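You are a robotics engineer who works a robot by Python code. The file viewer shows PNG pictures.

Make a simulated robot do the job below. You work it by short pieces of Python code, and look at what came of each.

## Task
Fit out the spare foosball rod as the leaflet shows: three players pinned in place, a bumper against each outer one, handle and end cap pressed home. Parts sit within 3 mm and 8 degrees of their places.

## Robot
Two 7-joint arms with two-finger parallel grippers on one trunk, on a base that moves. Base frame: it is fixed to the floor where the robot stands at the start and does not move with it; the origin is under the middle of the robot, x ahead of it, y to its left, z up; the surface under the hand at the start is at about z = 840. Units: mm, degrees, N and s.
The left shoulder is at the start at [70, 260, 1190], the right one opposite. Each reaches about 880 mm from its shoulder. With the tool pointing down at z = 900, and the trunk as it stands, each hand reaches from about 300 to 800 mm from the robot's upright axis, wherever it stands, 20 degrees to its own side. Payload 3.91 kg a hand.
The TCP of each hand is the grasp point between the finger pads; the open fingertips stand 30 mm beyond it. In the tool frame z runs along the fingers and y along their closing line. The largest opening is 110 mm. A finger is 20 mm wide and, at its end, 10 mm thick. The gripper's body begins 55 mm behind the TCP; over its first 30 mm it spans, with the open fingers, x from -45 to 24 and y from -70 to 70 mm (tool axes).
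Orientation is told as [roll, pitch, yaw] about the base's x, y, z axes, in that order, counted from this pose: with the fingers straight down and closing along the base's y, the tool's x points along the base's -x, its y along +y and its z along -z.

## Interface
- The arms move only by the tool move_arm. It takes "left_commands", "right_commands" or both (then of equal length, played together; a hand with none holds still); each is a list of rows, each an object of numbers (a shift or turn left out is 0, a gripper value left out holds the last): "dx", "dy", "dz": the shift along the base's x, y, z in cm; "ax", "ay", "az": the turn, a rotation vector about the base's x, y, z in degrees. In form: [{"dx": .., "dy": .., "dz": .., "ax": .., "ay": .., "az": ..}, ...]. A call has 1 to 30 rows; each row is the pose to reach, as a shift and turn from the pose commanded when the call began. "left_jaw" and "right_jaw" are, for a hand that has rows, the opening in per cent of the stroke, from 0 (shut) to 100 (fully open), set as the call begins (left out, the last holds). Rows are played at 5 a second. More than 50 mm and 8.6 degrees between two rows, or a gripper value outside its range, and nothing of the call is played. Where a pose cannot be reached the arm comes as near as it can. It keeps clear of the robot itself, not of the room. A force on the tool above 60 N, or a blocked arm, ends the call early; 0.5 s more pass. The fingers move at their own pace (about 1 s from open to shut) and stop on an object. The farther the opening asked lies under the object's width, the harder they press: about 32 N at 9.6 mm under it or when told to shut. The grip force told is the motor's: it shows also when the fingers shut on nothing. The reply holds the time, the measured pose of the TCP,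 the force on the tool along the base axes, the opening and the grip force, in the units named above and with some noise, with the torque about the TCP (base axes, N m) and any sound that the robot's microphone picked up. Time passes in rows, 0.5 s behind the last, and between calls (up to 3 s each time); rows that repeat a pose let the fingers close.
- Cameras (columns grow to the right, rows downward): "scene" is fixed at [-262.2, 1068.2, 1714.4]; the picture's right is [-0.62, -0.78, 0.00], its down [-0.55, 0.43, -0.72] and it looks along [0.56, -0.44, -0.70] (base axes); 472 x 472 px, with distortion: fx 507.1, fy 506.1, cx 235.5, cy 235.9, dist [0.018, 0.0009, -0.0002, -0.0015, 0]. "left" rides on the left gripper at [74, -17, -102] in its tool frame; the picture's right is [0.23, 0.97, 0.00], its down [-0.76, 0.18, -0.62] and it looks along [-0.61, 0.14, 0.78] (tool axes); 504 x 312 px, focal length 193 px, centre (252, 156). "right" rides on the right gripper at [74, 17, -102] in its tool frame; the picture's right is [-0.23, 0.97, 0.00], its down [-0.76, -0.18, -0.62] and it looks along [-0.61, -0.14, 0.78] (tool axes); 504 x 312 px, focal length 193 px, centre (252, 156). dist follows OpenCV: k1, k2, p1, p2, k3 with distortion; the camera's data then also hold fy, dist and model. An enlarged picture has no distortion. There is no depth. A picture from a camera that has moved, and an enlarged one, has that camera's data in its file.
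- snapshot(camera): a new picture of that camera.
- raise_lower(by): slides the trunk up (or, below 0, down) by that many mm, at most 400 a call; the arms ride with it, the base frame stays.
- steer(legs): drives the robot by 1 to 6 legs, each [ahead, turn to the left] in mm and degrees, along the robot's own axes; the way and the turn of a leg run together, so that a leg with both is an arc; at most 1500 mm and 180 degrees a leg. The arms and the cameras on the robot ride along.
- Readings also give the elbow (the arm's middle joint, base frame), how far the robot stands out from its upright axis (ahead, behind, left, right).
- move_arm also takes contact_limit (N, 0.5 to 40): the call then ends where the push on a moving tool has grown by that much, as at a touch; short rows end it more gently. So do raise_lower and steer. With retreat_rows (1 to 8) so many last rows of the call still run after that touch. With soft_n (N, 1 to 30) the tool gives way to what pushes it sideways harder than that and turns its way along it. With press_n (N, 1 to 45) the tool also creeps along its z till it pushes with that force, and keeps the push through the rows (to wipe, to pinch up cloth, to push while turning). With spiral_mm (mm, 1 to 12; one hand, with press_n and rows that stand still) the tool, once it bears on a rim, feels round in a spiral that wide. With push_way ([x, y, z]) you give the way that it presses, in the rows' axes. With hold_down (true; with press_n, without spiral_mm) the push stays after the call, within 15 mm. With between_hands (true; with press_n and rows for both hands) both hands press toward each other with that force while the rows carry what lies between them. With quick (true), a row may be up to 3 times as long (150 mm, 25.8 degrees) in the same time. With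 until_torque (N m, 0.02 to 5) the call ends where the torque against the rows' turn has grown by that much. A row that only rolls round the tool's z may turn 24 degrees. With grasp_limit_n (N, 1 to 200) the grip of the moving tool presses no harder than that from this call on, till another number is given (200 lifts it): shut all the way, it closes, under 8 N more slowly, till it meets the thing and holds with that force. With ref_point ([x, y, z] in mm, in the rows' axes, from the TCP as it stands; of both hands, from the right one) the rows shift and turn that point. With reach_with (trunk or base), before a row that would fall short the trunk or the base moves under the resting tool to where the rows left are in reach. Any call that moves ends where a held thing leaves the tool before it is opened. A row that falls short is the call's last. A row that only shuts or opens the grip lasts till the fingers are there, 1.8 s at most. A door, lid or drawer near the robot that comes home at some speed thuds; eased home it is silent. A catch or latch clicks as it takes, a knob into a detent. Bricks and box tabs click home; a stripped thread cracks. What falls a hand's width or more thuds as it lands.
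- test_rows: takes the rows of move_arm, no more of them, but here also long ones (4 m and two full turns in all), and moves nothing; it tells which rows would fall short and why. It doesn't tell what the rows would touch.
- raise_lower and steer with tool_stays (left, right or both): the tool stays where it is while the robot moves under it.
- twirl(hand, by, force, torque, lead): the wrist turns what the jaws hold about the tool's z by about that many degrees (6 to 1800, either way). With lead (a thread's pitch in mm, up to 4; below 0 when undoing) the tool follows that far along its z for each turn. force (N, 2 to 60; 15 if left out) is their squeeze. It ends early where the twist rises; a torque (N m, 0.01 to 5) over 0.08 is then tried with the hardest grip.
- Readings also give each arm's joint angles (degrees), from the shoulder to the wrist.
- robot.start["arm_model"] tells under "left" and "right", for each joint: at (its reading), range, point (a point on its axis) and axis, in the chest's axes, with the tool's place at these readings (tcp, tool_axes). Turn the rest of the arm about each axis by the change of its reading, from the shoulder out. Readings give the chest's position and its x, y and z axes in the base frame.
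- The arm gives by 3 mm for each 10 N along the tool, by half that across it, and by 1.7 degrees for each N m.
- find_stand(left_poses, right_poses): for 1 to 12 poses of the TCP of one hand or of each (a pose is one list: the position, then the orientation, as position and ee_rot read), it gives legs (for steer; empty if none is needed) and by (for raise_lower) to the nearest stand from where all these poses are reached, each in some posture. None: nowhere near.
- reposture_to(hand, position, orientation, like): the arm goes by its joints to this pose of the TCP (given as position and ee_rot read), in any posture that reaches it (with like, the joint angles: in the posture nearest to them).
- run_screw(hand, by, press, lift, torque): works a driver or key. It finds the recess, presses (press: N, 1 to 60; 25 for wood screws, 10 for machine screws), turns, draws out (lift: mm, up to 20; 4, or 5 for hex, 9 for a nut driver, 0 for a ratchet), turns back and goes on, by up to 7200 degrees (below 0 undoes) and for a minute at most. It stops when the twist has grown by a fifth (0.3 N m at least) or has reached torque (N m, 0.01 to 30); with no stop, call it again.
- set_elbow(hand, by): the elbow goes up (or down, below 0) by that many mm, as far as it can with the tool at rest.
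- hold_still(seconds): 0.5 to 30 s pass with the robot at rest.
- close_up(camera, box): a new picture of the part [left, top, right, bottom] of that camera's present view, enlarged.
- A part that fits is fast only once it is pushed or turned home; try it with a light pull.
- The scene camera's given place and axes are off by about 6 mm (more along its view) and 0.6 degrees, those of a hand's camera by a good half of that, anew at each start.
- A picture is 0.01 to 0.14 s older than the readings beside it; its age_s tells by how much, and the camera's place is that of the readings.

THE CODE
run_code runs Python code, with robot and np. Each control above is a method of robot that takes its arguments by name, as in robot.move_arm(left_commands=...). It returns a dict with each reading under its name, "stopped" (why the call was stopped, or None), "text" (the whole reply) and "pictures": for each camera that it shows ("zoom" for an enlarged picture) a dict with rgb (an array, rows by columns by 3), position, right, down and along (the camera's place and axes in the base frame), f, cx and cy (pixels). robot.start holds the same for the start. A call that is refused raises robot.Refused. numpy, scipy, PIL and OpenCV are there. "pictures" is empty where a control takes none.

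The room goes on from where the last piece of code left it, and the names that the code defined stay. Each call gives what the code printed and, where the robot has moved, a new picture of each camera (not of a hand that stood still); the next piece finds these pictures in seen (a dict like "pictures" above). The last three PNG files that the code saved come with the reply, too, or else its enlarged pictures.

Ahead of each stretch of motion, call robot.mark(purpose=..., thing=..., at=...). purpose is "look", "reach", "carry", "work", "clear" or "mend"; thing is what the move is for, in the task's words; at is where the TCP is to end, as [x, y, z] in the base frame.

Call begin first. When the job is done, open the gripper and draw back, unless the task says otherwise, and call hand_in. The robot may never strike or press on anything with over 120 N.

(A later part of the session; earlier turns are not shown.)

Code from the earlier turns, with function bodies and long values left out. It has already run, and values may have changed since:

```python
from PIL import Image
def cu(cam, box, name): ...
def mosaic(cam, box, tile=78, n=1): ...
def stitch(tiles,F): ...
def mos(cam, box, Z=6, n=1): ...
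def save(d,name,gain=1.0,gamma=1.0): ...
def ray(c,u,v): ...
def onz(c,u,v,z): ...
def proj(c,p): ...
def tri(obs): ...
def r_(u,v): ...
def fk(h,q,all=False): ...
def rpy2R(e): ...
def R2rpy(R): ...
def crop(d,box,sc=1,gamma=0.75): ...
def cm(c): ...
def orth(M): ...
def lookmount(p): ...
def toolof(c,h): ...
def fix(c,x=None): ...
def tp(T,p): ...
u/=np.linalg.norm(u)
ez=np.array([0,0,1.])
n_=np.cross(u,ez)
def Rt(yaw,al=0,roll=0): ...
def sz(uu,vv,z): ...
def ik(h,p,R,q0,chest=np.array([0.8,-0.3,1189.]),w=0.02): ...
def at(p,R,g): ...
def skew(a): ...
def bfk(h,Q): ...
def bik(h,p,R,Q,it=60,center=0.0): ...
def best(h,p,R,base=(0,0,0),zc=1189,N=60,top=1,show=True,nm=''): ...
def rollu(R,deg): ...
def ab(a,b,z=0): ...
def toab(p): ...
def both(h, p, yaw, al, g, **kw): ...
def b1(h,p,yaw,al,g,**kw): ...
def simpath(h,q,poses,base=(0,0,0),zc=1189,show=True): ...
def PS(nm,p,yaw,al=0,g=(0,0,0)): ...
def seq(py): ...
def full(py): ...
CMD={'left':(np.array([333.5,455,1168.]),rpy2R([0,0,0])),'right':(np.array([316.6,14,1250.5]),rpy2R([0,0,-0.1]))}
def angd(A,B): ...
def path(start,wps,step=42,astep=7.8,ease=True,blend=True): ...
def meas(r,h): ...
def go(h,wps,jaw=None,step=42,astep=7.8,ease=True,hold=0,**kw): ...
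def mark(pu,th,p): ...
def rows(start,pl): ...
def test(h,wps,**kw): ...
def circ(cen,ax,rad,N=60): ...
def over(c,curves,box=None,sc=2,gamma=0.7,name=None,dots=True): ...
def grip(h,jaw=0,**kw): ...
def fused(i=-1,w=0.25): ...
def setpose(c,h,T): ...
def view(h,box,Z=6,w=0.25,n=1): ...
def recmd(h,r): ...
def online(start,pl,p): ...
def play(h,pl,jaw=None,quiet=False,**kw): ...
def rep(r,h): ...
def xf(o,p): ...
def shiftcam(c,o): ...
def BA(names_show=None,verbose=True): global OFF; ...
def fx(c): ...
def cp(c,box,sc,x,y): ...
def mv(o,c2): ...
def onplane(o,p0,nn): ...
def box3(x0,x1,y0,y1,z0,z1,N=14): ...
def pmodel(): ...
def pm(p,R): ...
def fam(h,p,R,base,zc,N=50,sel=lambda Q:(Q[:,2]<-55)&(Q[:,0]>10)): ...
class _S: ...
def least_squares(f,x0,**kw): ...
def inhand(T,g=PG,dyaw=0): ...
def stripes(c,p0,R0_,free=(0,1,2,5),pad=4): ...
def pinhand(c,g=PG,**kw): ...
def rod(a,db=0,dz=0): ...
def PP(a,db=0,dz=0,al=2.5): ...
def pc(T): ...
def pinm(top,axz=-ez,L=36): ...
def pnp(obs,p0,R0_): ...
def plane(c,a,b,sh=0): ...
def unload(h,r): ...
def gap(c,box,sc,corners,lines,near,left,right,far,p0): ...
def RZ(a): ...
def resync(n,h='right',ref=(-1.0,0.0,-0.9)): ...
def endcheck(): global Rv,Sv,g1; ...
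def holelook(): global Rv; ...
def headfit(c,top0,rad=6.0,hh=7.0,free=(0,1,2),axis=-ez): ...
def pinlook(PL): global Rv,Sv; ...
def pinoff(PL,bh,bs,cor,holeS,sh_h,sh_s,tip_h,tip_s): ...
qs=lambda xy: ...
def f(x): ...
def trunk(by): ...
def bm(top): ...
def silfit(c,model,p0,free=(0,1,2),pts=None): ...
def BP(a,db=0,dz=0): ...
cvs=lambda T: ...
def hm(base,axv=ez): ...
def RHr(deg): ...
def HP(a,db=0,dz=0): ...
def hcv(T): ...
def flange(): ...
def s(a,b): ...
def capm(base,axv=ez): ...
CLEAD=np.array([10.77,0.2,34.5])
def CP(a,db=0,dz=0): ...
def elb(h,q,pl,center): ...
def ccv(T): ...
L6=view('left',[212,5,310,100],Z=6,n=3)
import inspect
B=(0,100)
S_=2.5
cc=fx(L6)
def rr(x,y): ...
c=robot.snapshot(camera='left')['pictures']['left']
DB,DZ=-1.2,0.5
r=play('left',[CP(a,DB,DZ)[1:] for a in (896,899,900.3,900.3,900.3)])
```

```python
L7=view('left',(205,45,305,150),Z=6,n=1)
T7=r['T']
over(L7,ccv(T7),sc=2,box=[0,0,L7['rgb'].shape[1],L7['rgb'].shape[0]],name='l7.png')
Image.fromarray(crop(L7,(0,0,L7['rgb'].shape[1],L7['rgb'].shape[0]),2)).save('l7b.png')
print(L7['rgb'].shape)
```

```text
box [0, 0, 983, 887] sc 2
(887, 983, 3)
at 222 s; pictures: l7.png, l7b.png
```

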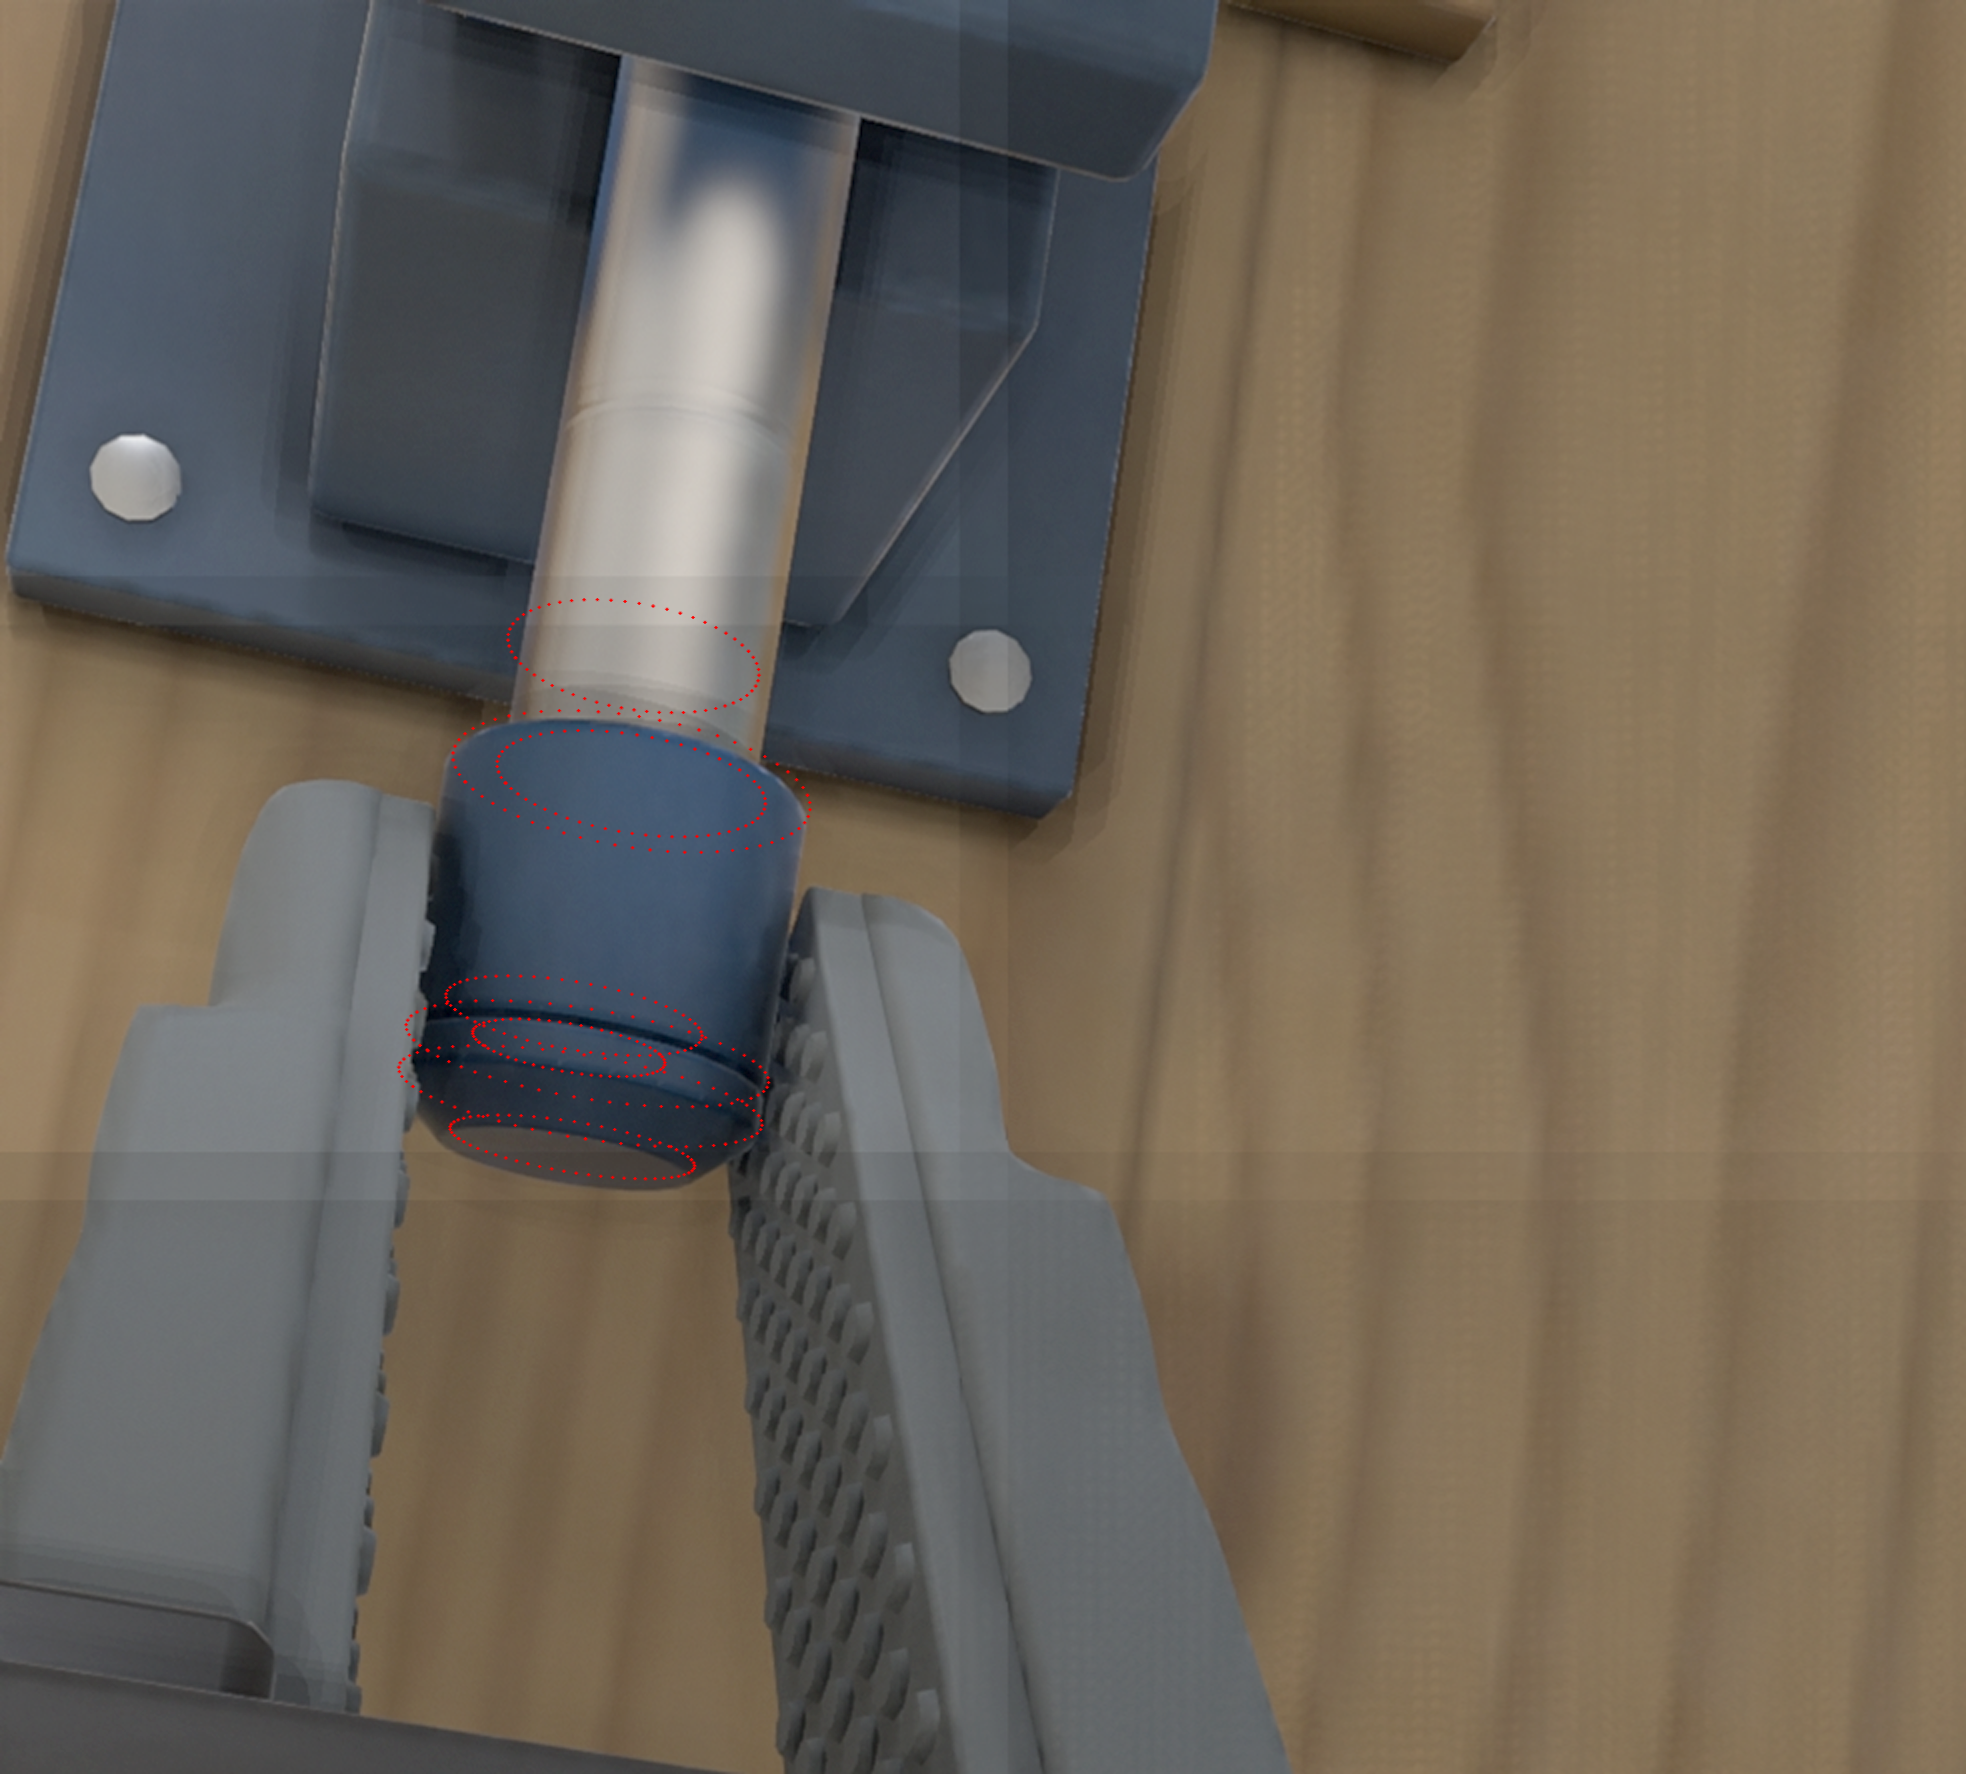

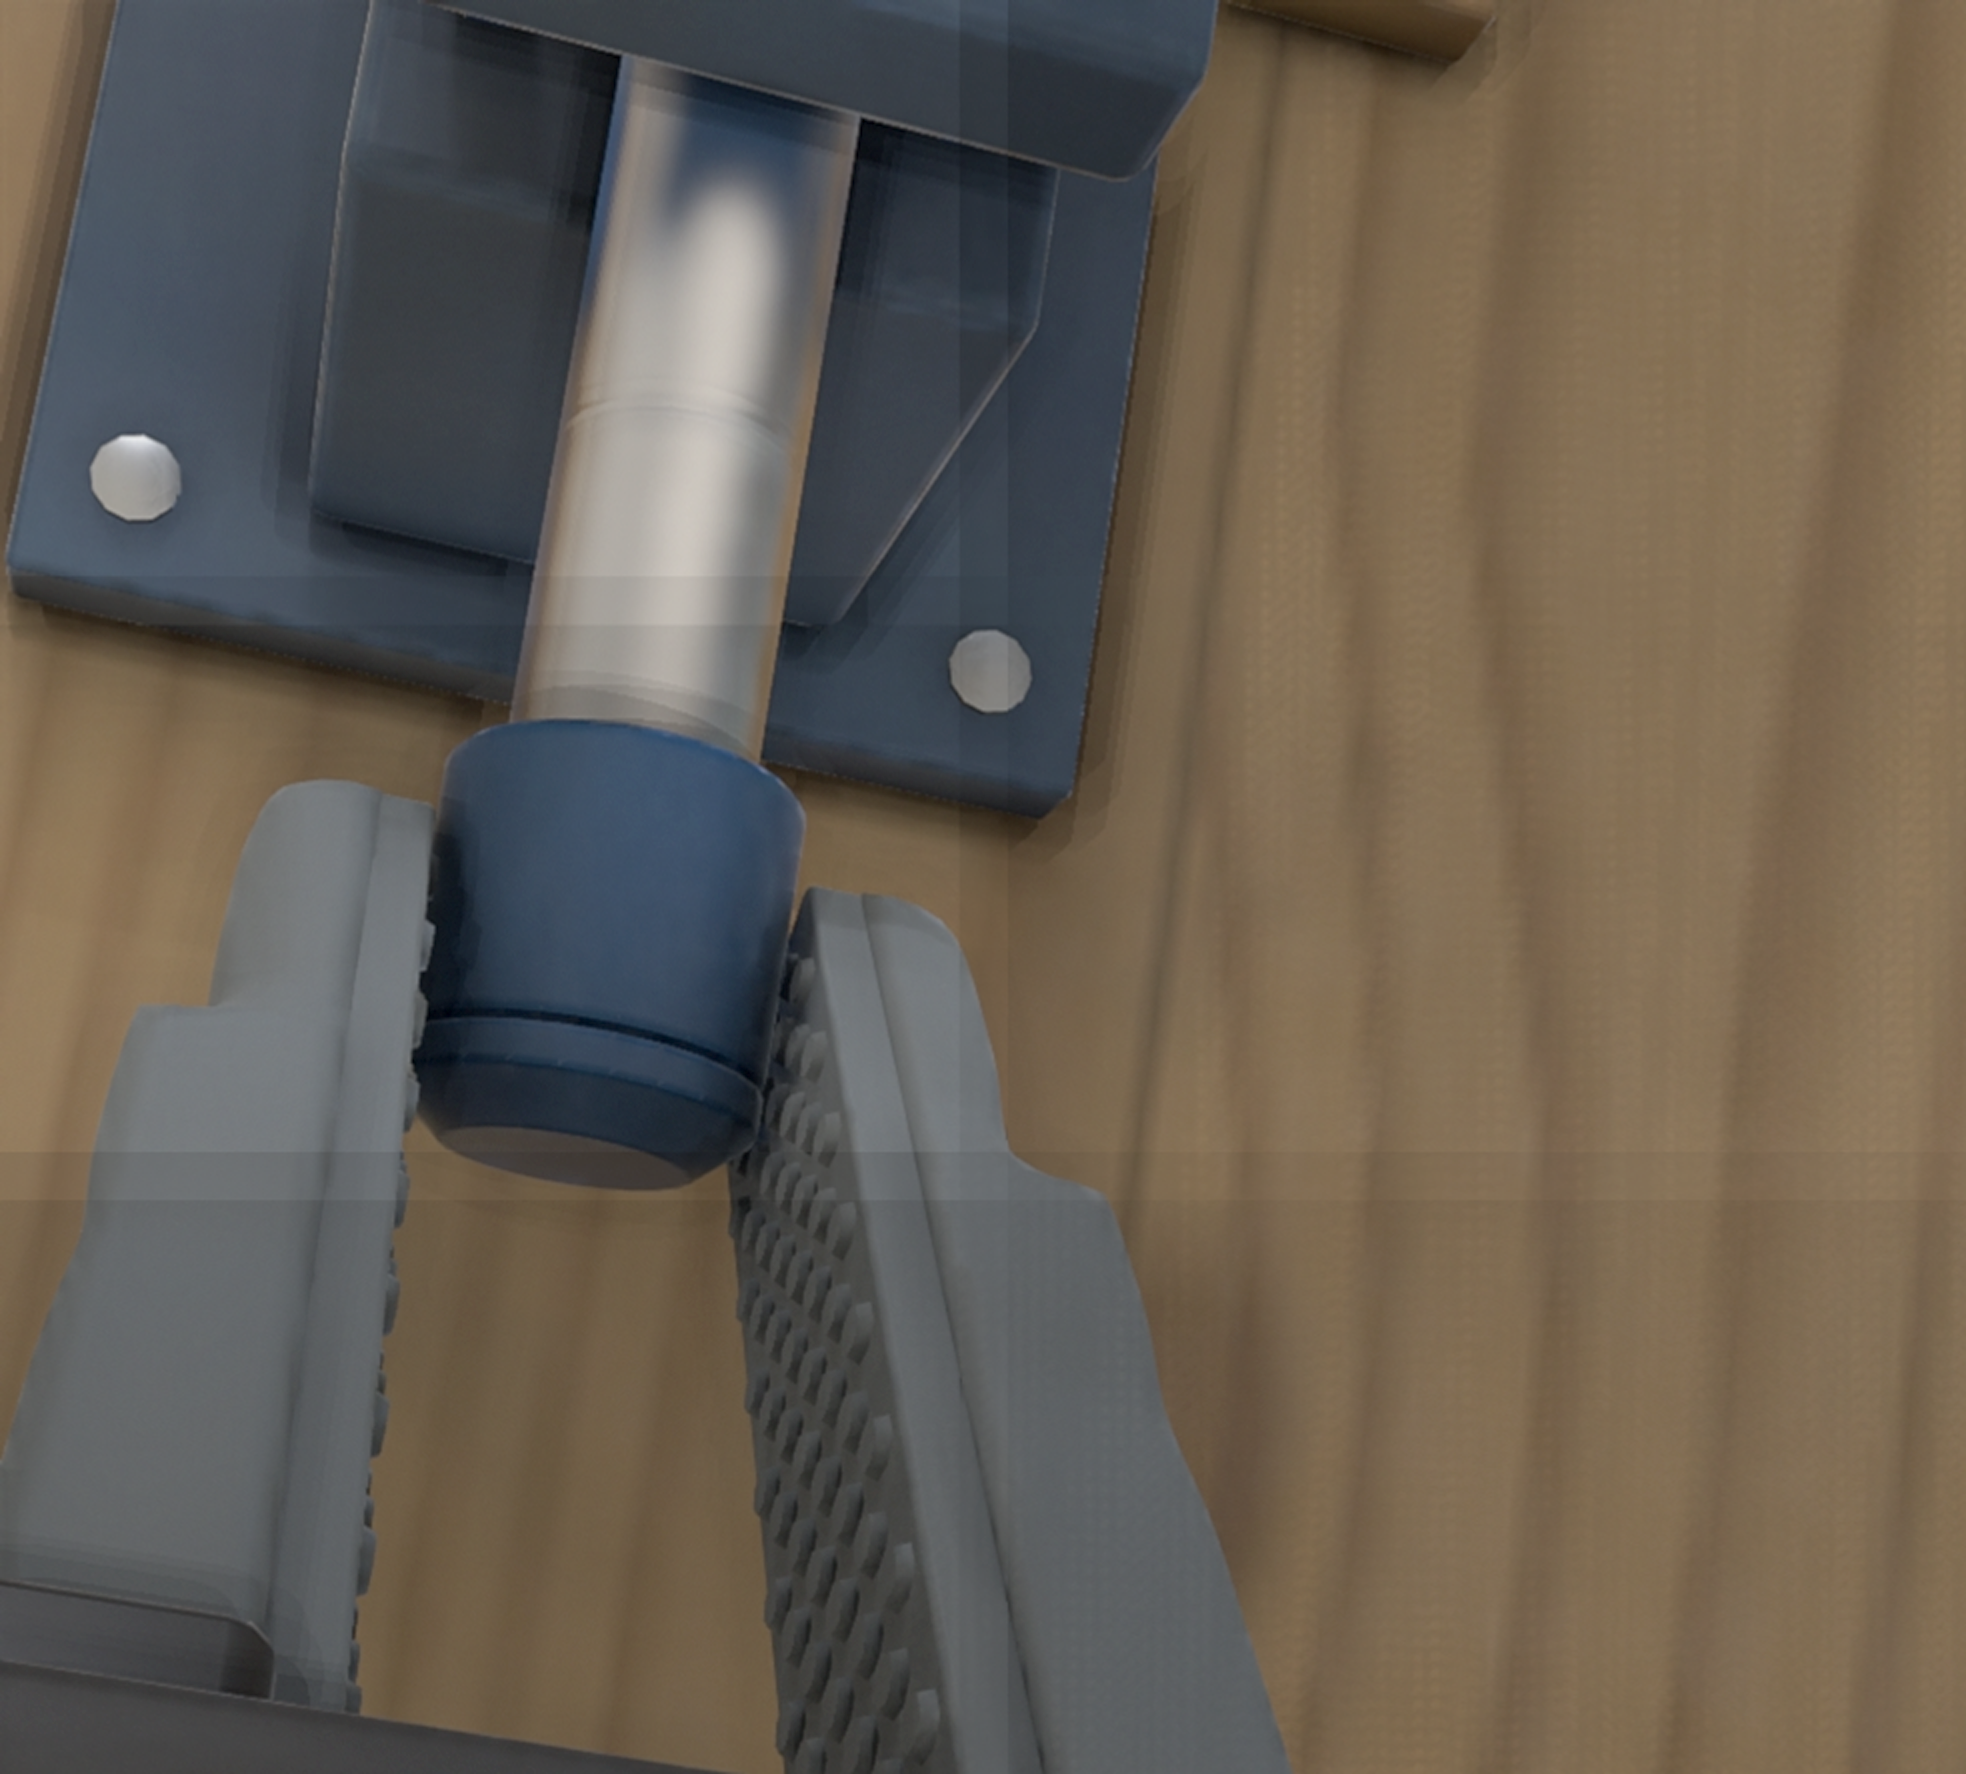

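```python
p0,R0=CP(898.5,DB,DZ)[1:]
zt=R0[:,2]
W1=(p0-45*zt,R0); W2=(ab(940,470,1070),R0)
print(toab(W1[0]))
test('left',[W1,W2])
```

```text
[962.33 565.03 959.5 ]
6 rows: every row is in reach
at 222 s; pictures: scene
```

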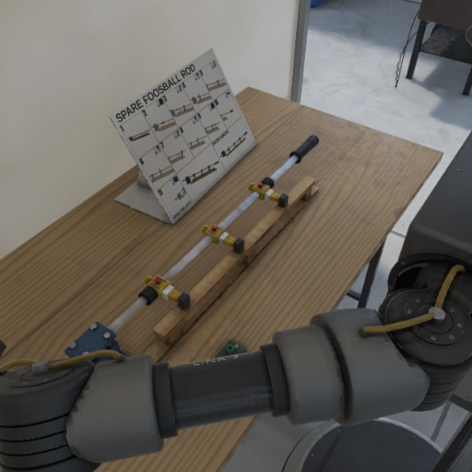

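```python
mark('clear','end cap',W2[0])
r=play('left',[(p0,R0)]*2,jaw=44)
print(r['left_opening'])
if r['left_opening']>28 and not r['stopped']:
    r=go('left',[W1,W2])
```

```text
t 222.9 cmd(ab) [930.51 565.08 927.68] cam err [ 0.27 -0.47 -1.1 ] read err [-2.33 -1.95 -0.48] rot err [-0.04 -0.06  0.24]
  F(ab) [ 0.66 -0.12  0.2 ] Tq(ab) [-0.02 -0.02 -0.01] open 43.9 grip 0.0 q [  93.   50. -131.   57.  -36.   64. -152.] elbow [  23. 1063. 1236.] chest z 1242.6
43.9
t 224.6 cmd(ab) [ 940.  470. 1070.] cam err [-0.71 -0.11 -0.56] read err [-1.16 -1.06 -1.3 ] rot err [-0.14 -0.06  0.26]
  F(ab) [ 0.27 -0.55  0.3 ] Tq(ab) [-0.02 -0.02  0.01] open 43.9 grip 0.1 q [ 123.   68. -132.   85.  -62.   56. -156.] elbow [-104. 1090. 1312.] chest z 1241.1
at 225 s; pictures: scene, left
```

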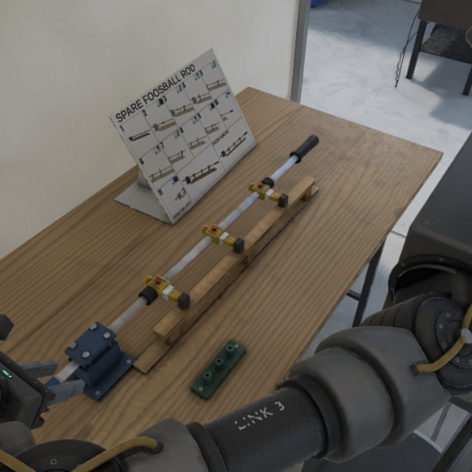

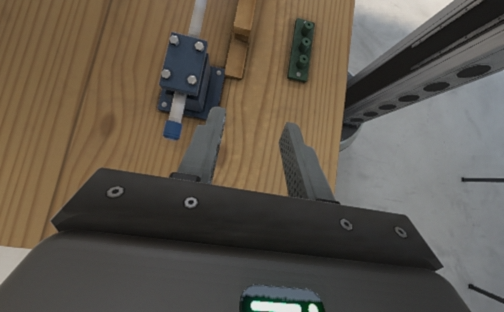

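```python
A=mos('scene',(120,120,330,330),Z=6,n=1); A['cam']='scene'
Image.fromarray(crop(A,(0,0,A['rgb'].shape[1],A['rgb'].shape[0]),1.3)).save('fin.png')
Lf=mos('scene',(105,45,265,225),Z=6,n=1)
Image.fromarray(crop(Lf,(0,0,Lf['rgb'].shape[1],Lf['rgb'].shape[0]),1.5,1.0)).save('leaf.png')
L8=view('left',(145,80,215,150),Z=6,n=1)
over(L8,capm(rod(898.3,-1),u),sc=1.3,box=[0,0,L8['rgb'].shape[1],L8['rgb'].shape[0]],name='l8.png')
```

```text
box [0, 0, 504, 599] sc 1.3
at 225 s; pictures: fin.png, l8.png
```

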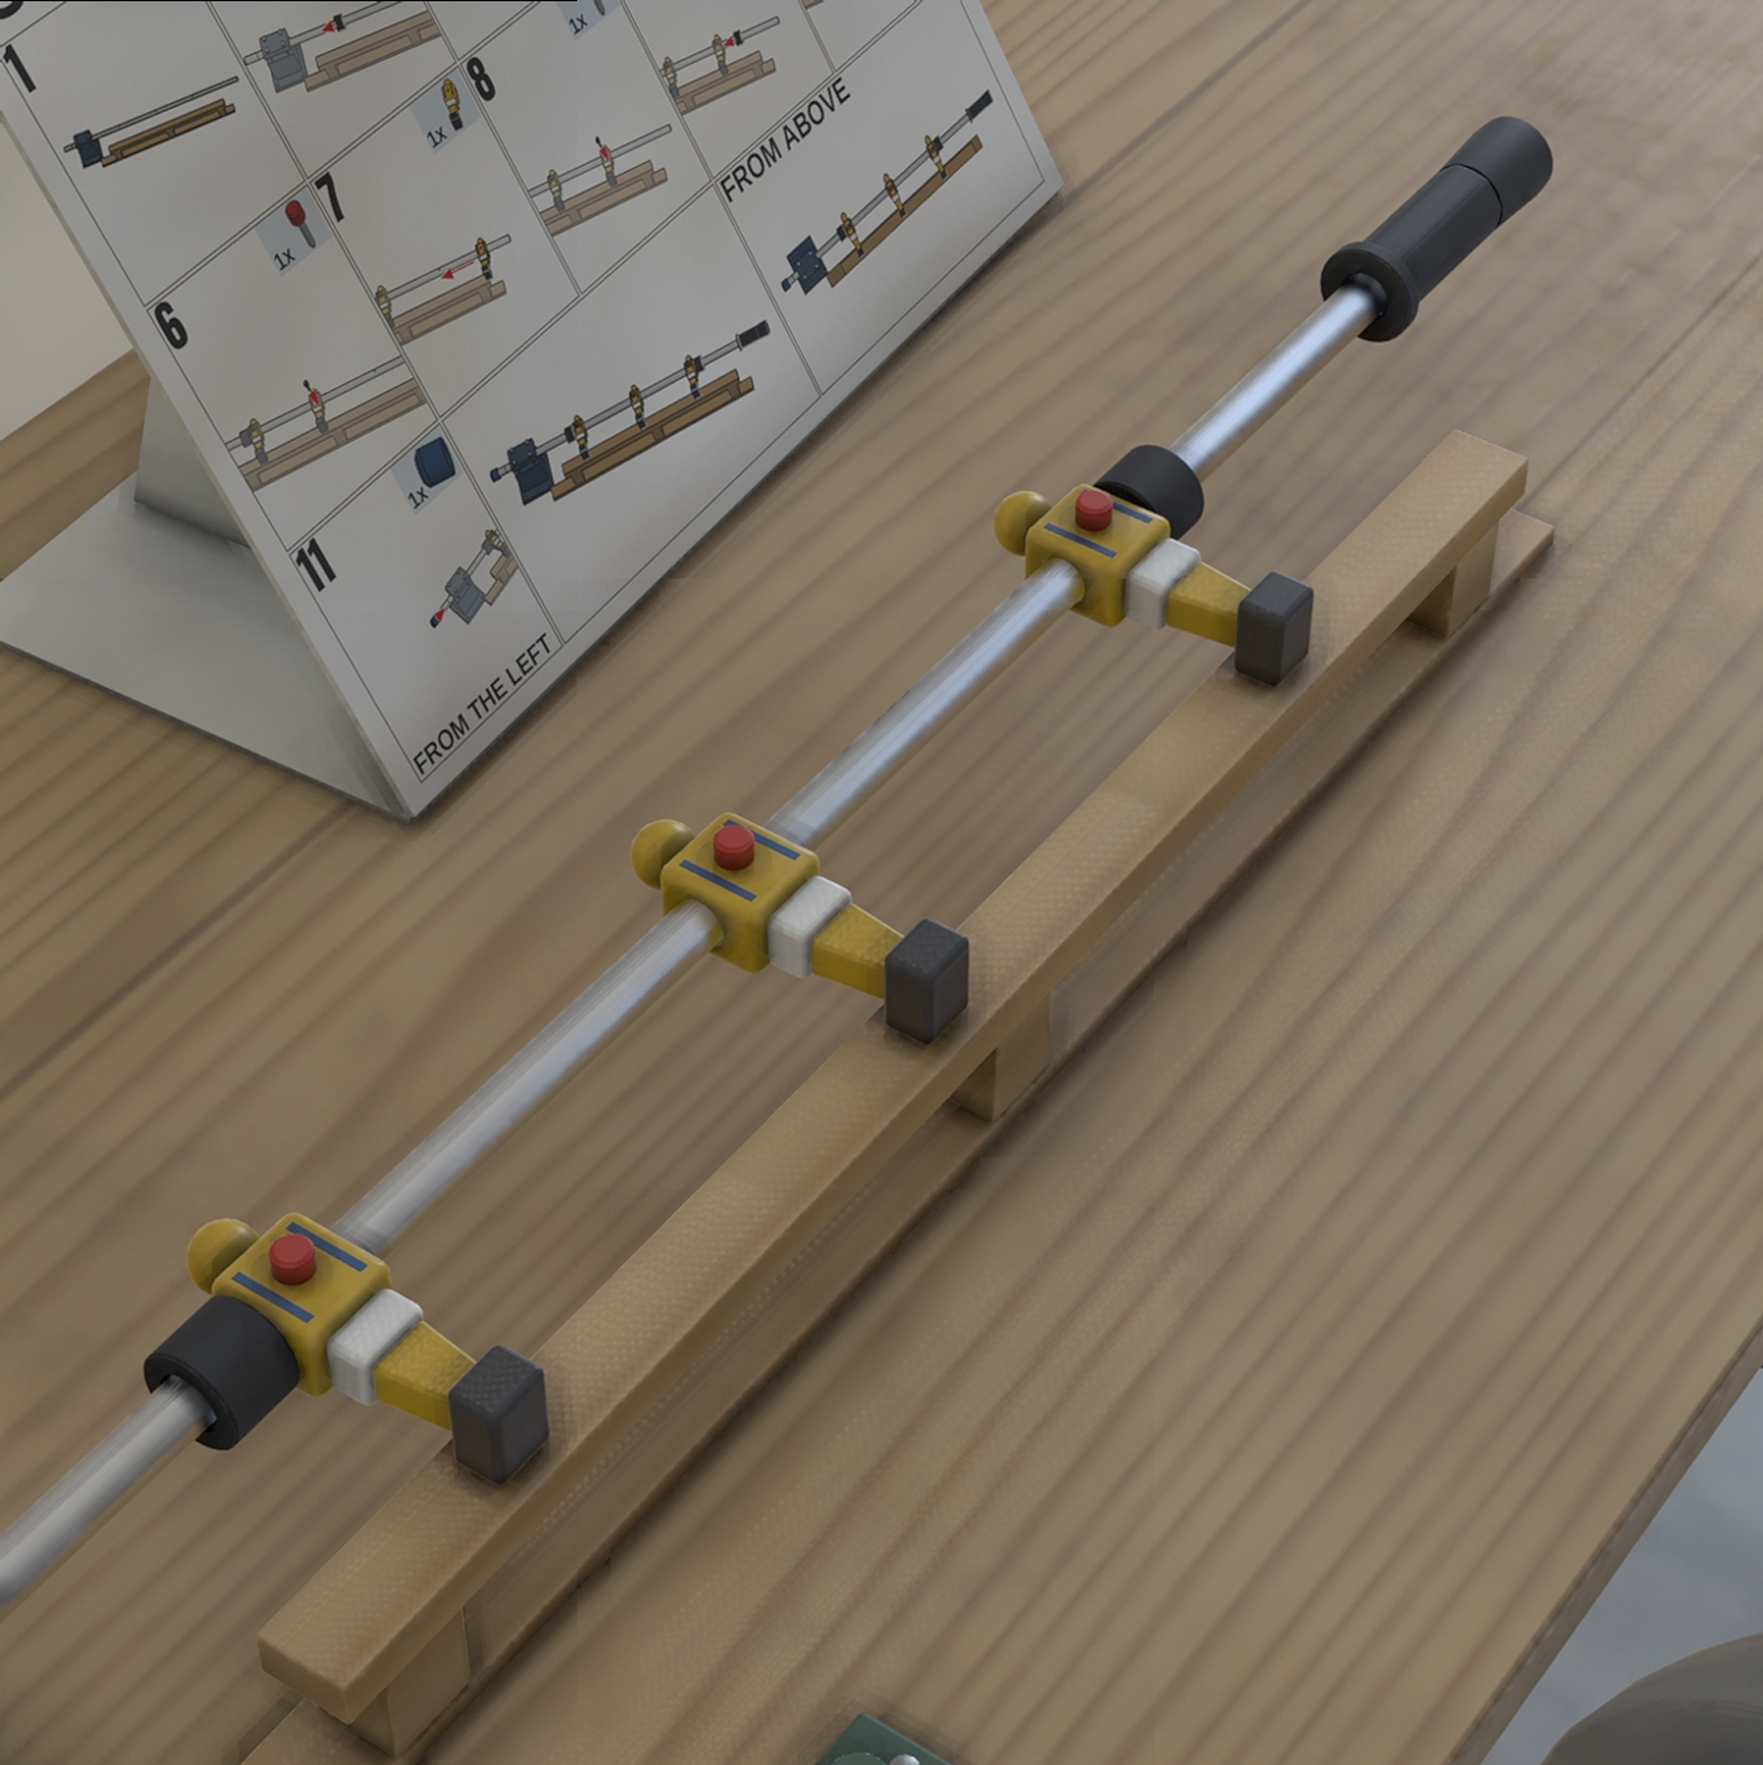

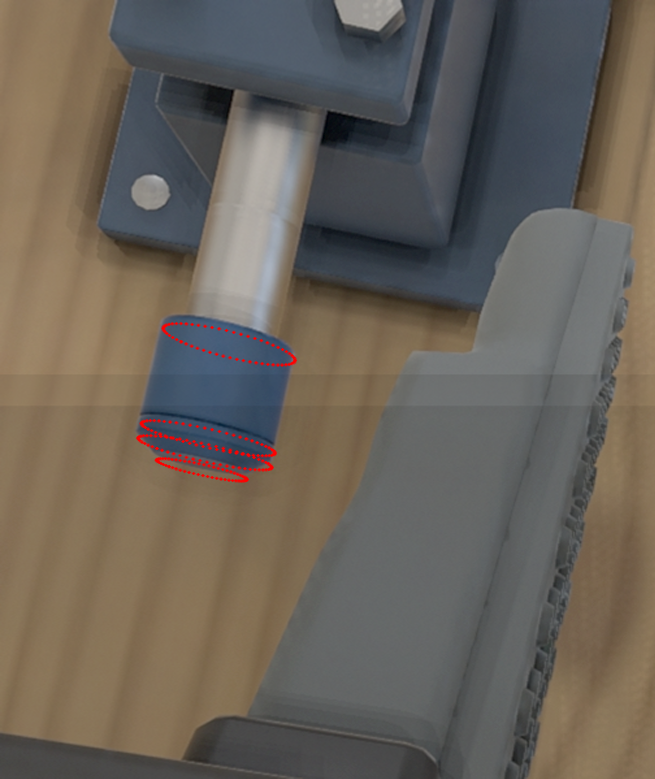

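```python
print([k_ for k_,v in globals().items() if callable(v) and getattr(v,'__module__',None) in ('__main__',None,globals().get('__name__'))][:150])
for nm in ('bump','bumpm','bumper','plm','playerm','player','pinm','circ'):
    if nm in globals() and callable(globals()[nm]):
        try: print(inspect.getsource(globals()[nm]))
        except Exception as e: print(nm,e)
Z1=mos('scene',(134,266,184,312),Z=6,n=3); Z1['cam']='scene'
Z3=mos('scene',(238,168,288,212),Z=6,n=3); Z3['cam']='scene'
for Zc,nm in((Z1,'z1.png'),(Z3,'z3.png')):
    Image.fromarray(crop(Zc,(0,0,Zc['rgb'].shape[1],Zc['rgb'].shape[0]),3,0.6)).save(nm); print(Zc['rgb'].shape)
```

```text
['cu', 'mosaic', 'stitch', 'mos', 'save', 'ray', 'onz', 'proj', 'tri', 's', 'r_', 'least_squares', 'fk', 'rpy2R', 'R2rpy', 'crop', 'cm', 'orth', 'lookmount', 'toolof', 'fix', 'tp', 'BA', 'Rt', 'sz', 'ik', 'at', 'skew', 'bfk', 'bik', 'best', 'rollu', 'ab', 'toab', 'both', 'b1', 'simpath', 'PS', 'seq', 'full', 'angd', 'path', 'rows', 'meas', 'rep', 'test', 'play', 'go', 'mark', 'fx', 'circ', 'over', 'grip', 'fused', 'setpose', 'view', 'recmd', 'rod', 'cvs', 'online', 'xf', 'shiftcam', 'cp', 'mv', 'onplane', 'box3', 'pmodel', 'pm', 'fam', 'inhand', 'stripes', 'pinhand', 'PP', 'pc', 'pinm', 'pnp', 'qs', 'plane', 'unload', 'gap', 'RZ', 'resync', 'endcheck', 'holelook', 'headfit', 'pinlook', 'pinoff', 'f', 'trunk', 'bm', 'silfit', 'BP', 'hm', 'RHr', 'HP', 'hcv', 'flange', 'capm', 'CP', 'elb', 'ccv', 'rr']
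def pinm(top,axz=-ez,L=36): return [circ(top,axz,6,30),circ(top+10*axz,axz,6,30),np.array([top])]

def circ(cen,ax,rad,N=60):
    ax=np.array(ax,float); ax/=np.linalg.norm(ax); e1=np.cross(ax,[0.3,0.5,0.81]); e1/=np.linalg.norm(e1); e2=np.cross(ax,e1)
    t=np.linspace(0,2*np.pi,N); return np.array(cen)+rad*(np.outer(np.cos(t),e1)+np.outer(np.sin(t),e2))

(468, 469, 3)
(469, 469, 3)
at 225 s; pictures: z1.png, z3.png
```

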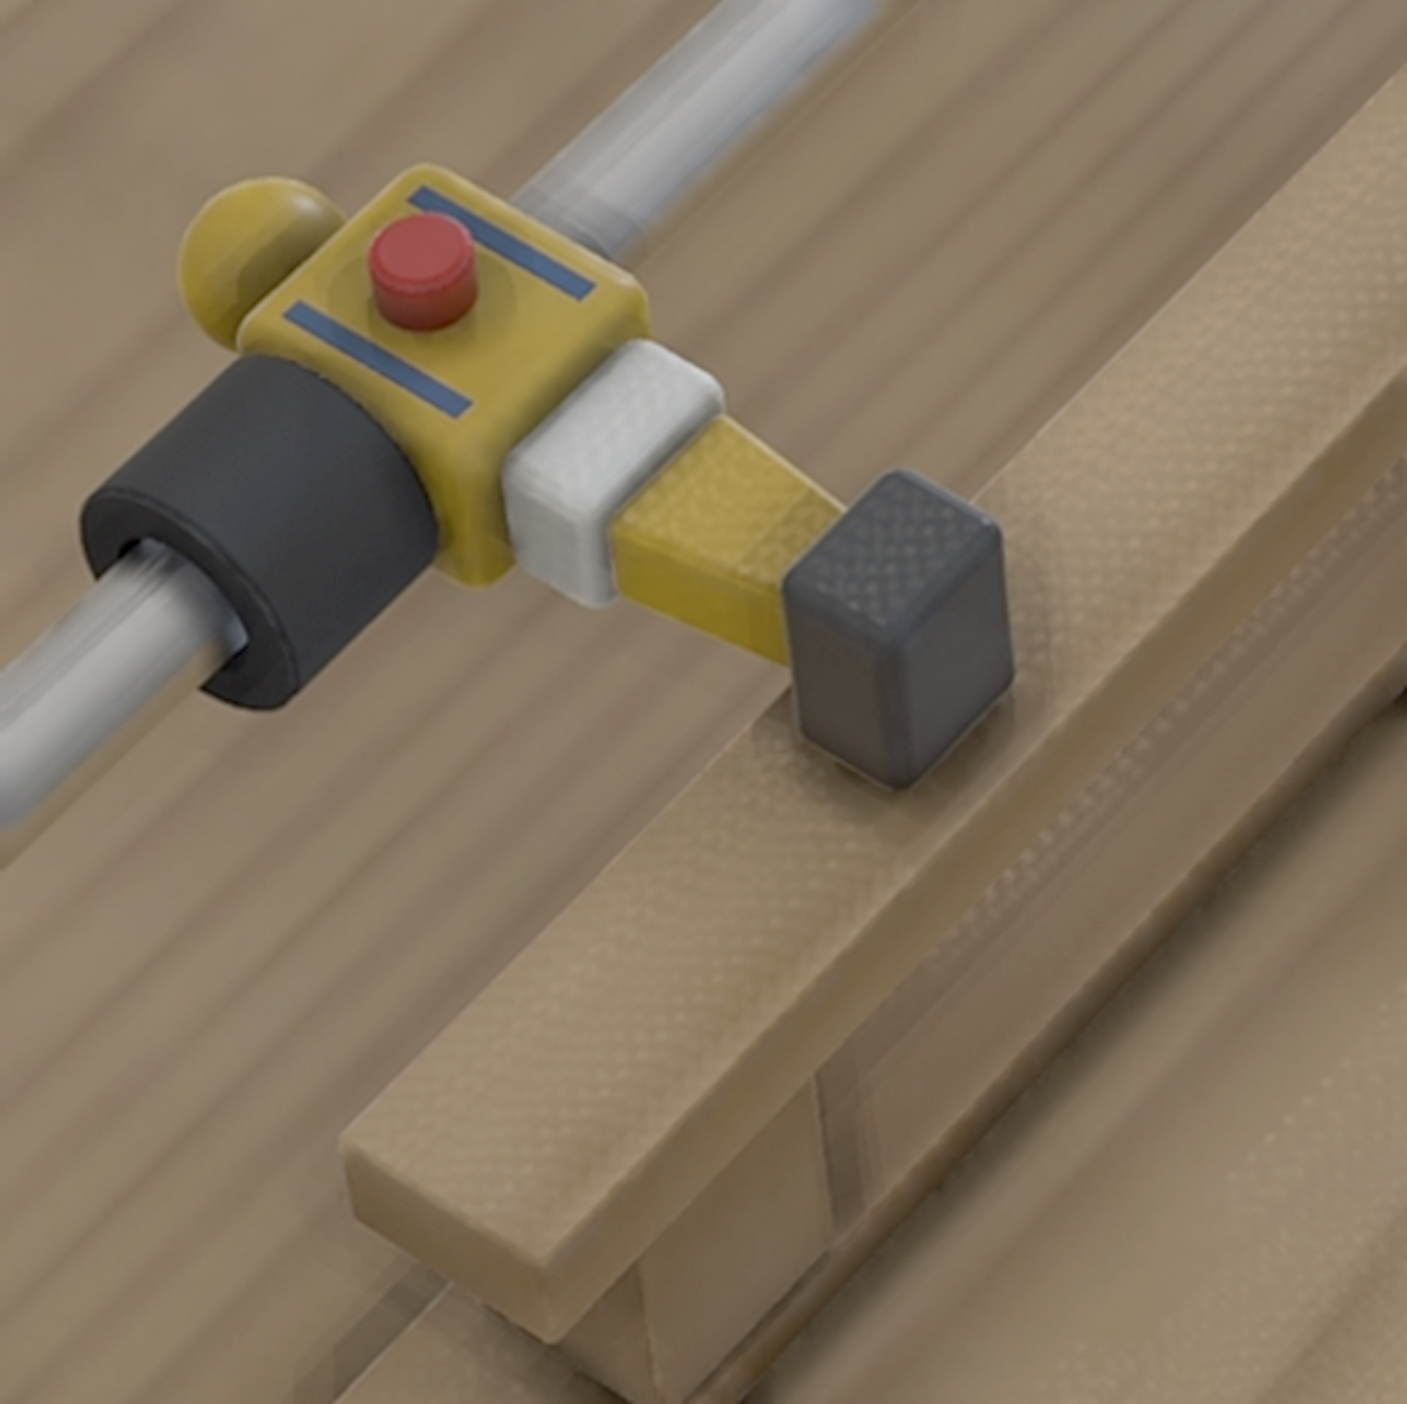

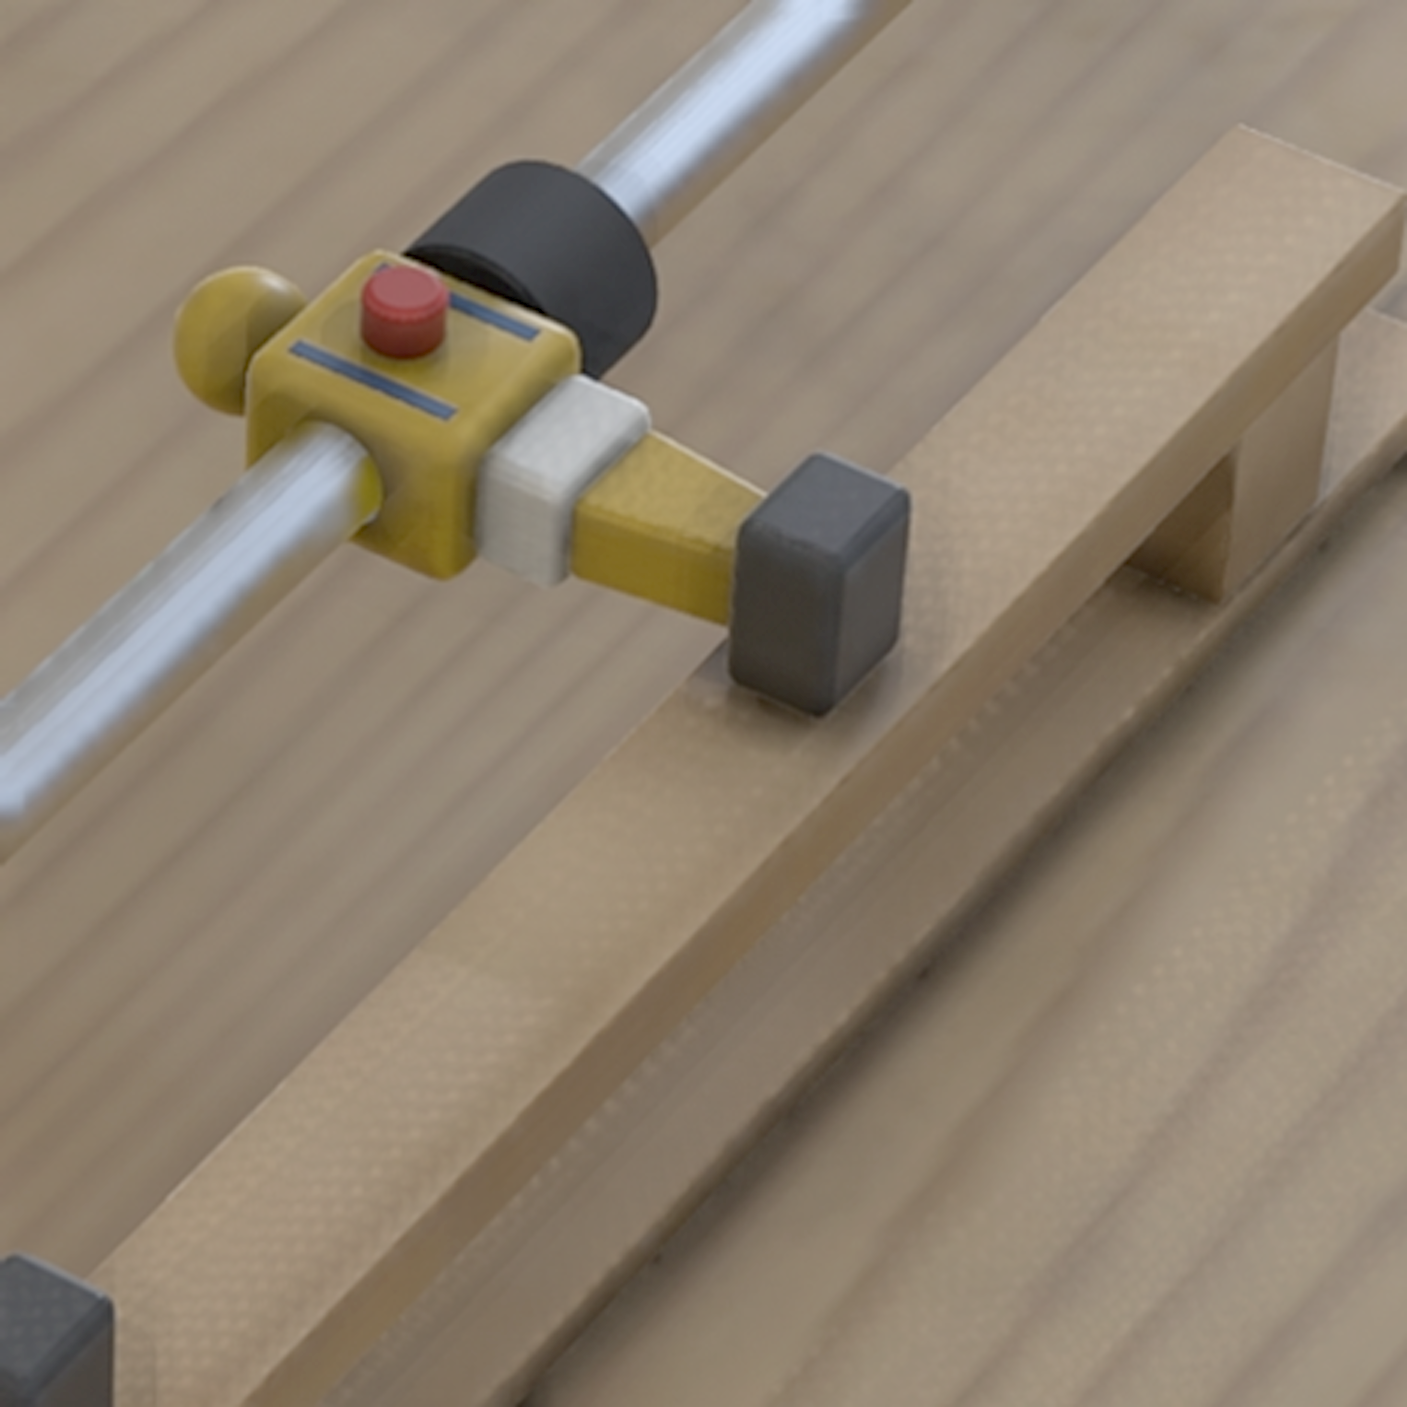

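```python
def P(Zc,x,y,z): return toab(onplane(cp(Zc,(0,0),3,x,y),np.array([0,0,z]),ez))
for Zc,pts in((Z1,[(422,247),(291,309),(462,410),(416,194),(586,292)]),(Z3,[(405,289),(297,347),(451,415),(535,333)])):
    print('pin top',P(Zc,*pts[0],937.5))
    for q in pts[1:]: print('  stripe',P(Zc,*q,927.6))
```

```text
pin top [639.87 561.37 937.5 ]
  stripe [649.33 573.72 927.6 ]
  stripe [649.28 548.51 927.6 ]
  stripe [628.45 573.74 927.6 ]
  stripe [628.35 548.61 927.6 ]
pin top [263.36 563.02 937.5 ]
  stripe [271.77 574.59 927.6 ]
  stripe [271.84 549.6  927.6 ]
  stripe [250.37 549.93 927.6 ]
at 225 s; pictures: none, as the robot has not moved
```

```python
for Zc,pts,sg,nm in((Z1,[(291,309),(462,410),(416,194),(586,292)],1,'z1.png'),(Z3,[(297,347),(451,415),(535,333)],-1,'z3.png')):
    Q=np.array([P(Zc,*q,923.4) for q in pts]); a_c=(Q[:,0].max()+Q[:,0].min())/2; b_c=(Q[:,1].max()+Q[:,1].min())/2+2
    print('player at',a_c,b_c)
    cen=lambda d: ab(a_c+sg*d,b_c,910.1)
    over(Zc,[circ(cen(16),u,15.6),circ(cen(40),u,15.6)],box=[0,0,300,300],sc=4,gamma=0.6,name=nm)
```

```text
player at 636.373578549888 565.8696677391617
box [0, 0, 300, 300] sc 4
player at 256.5992393679631 566.8429164771908
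box [0, 0, 300, 300] sc 4
at 225 s; pictures: z1.png, z3.png
```

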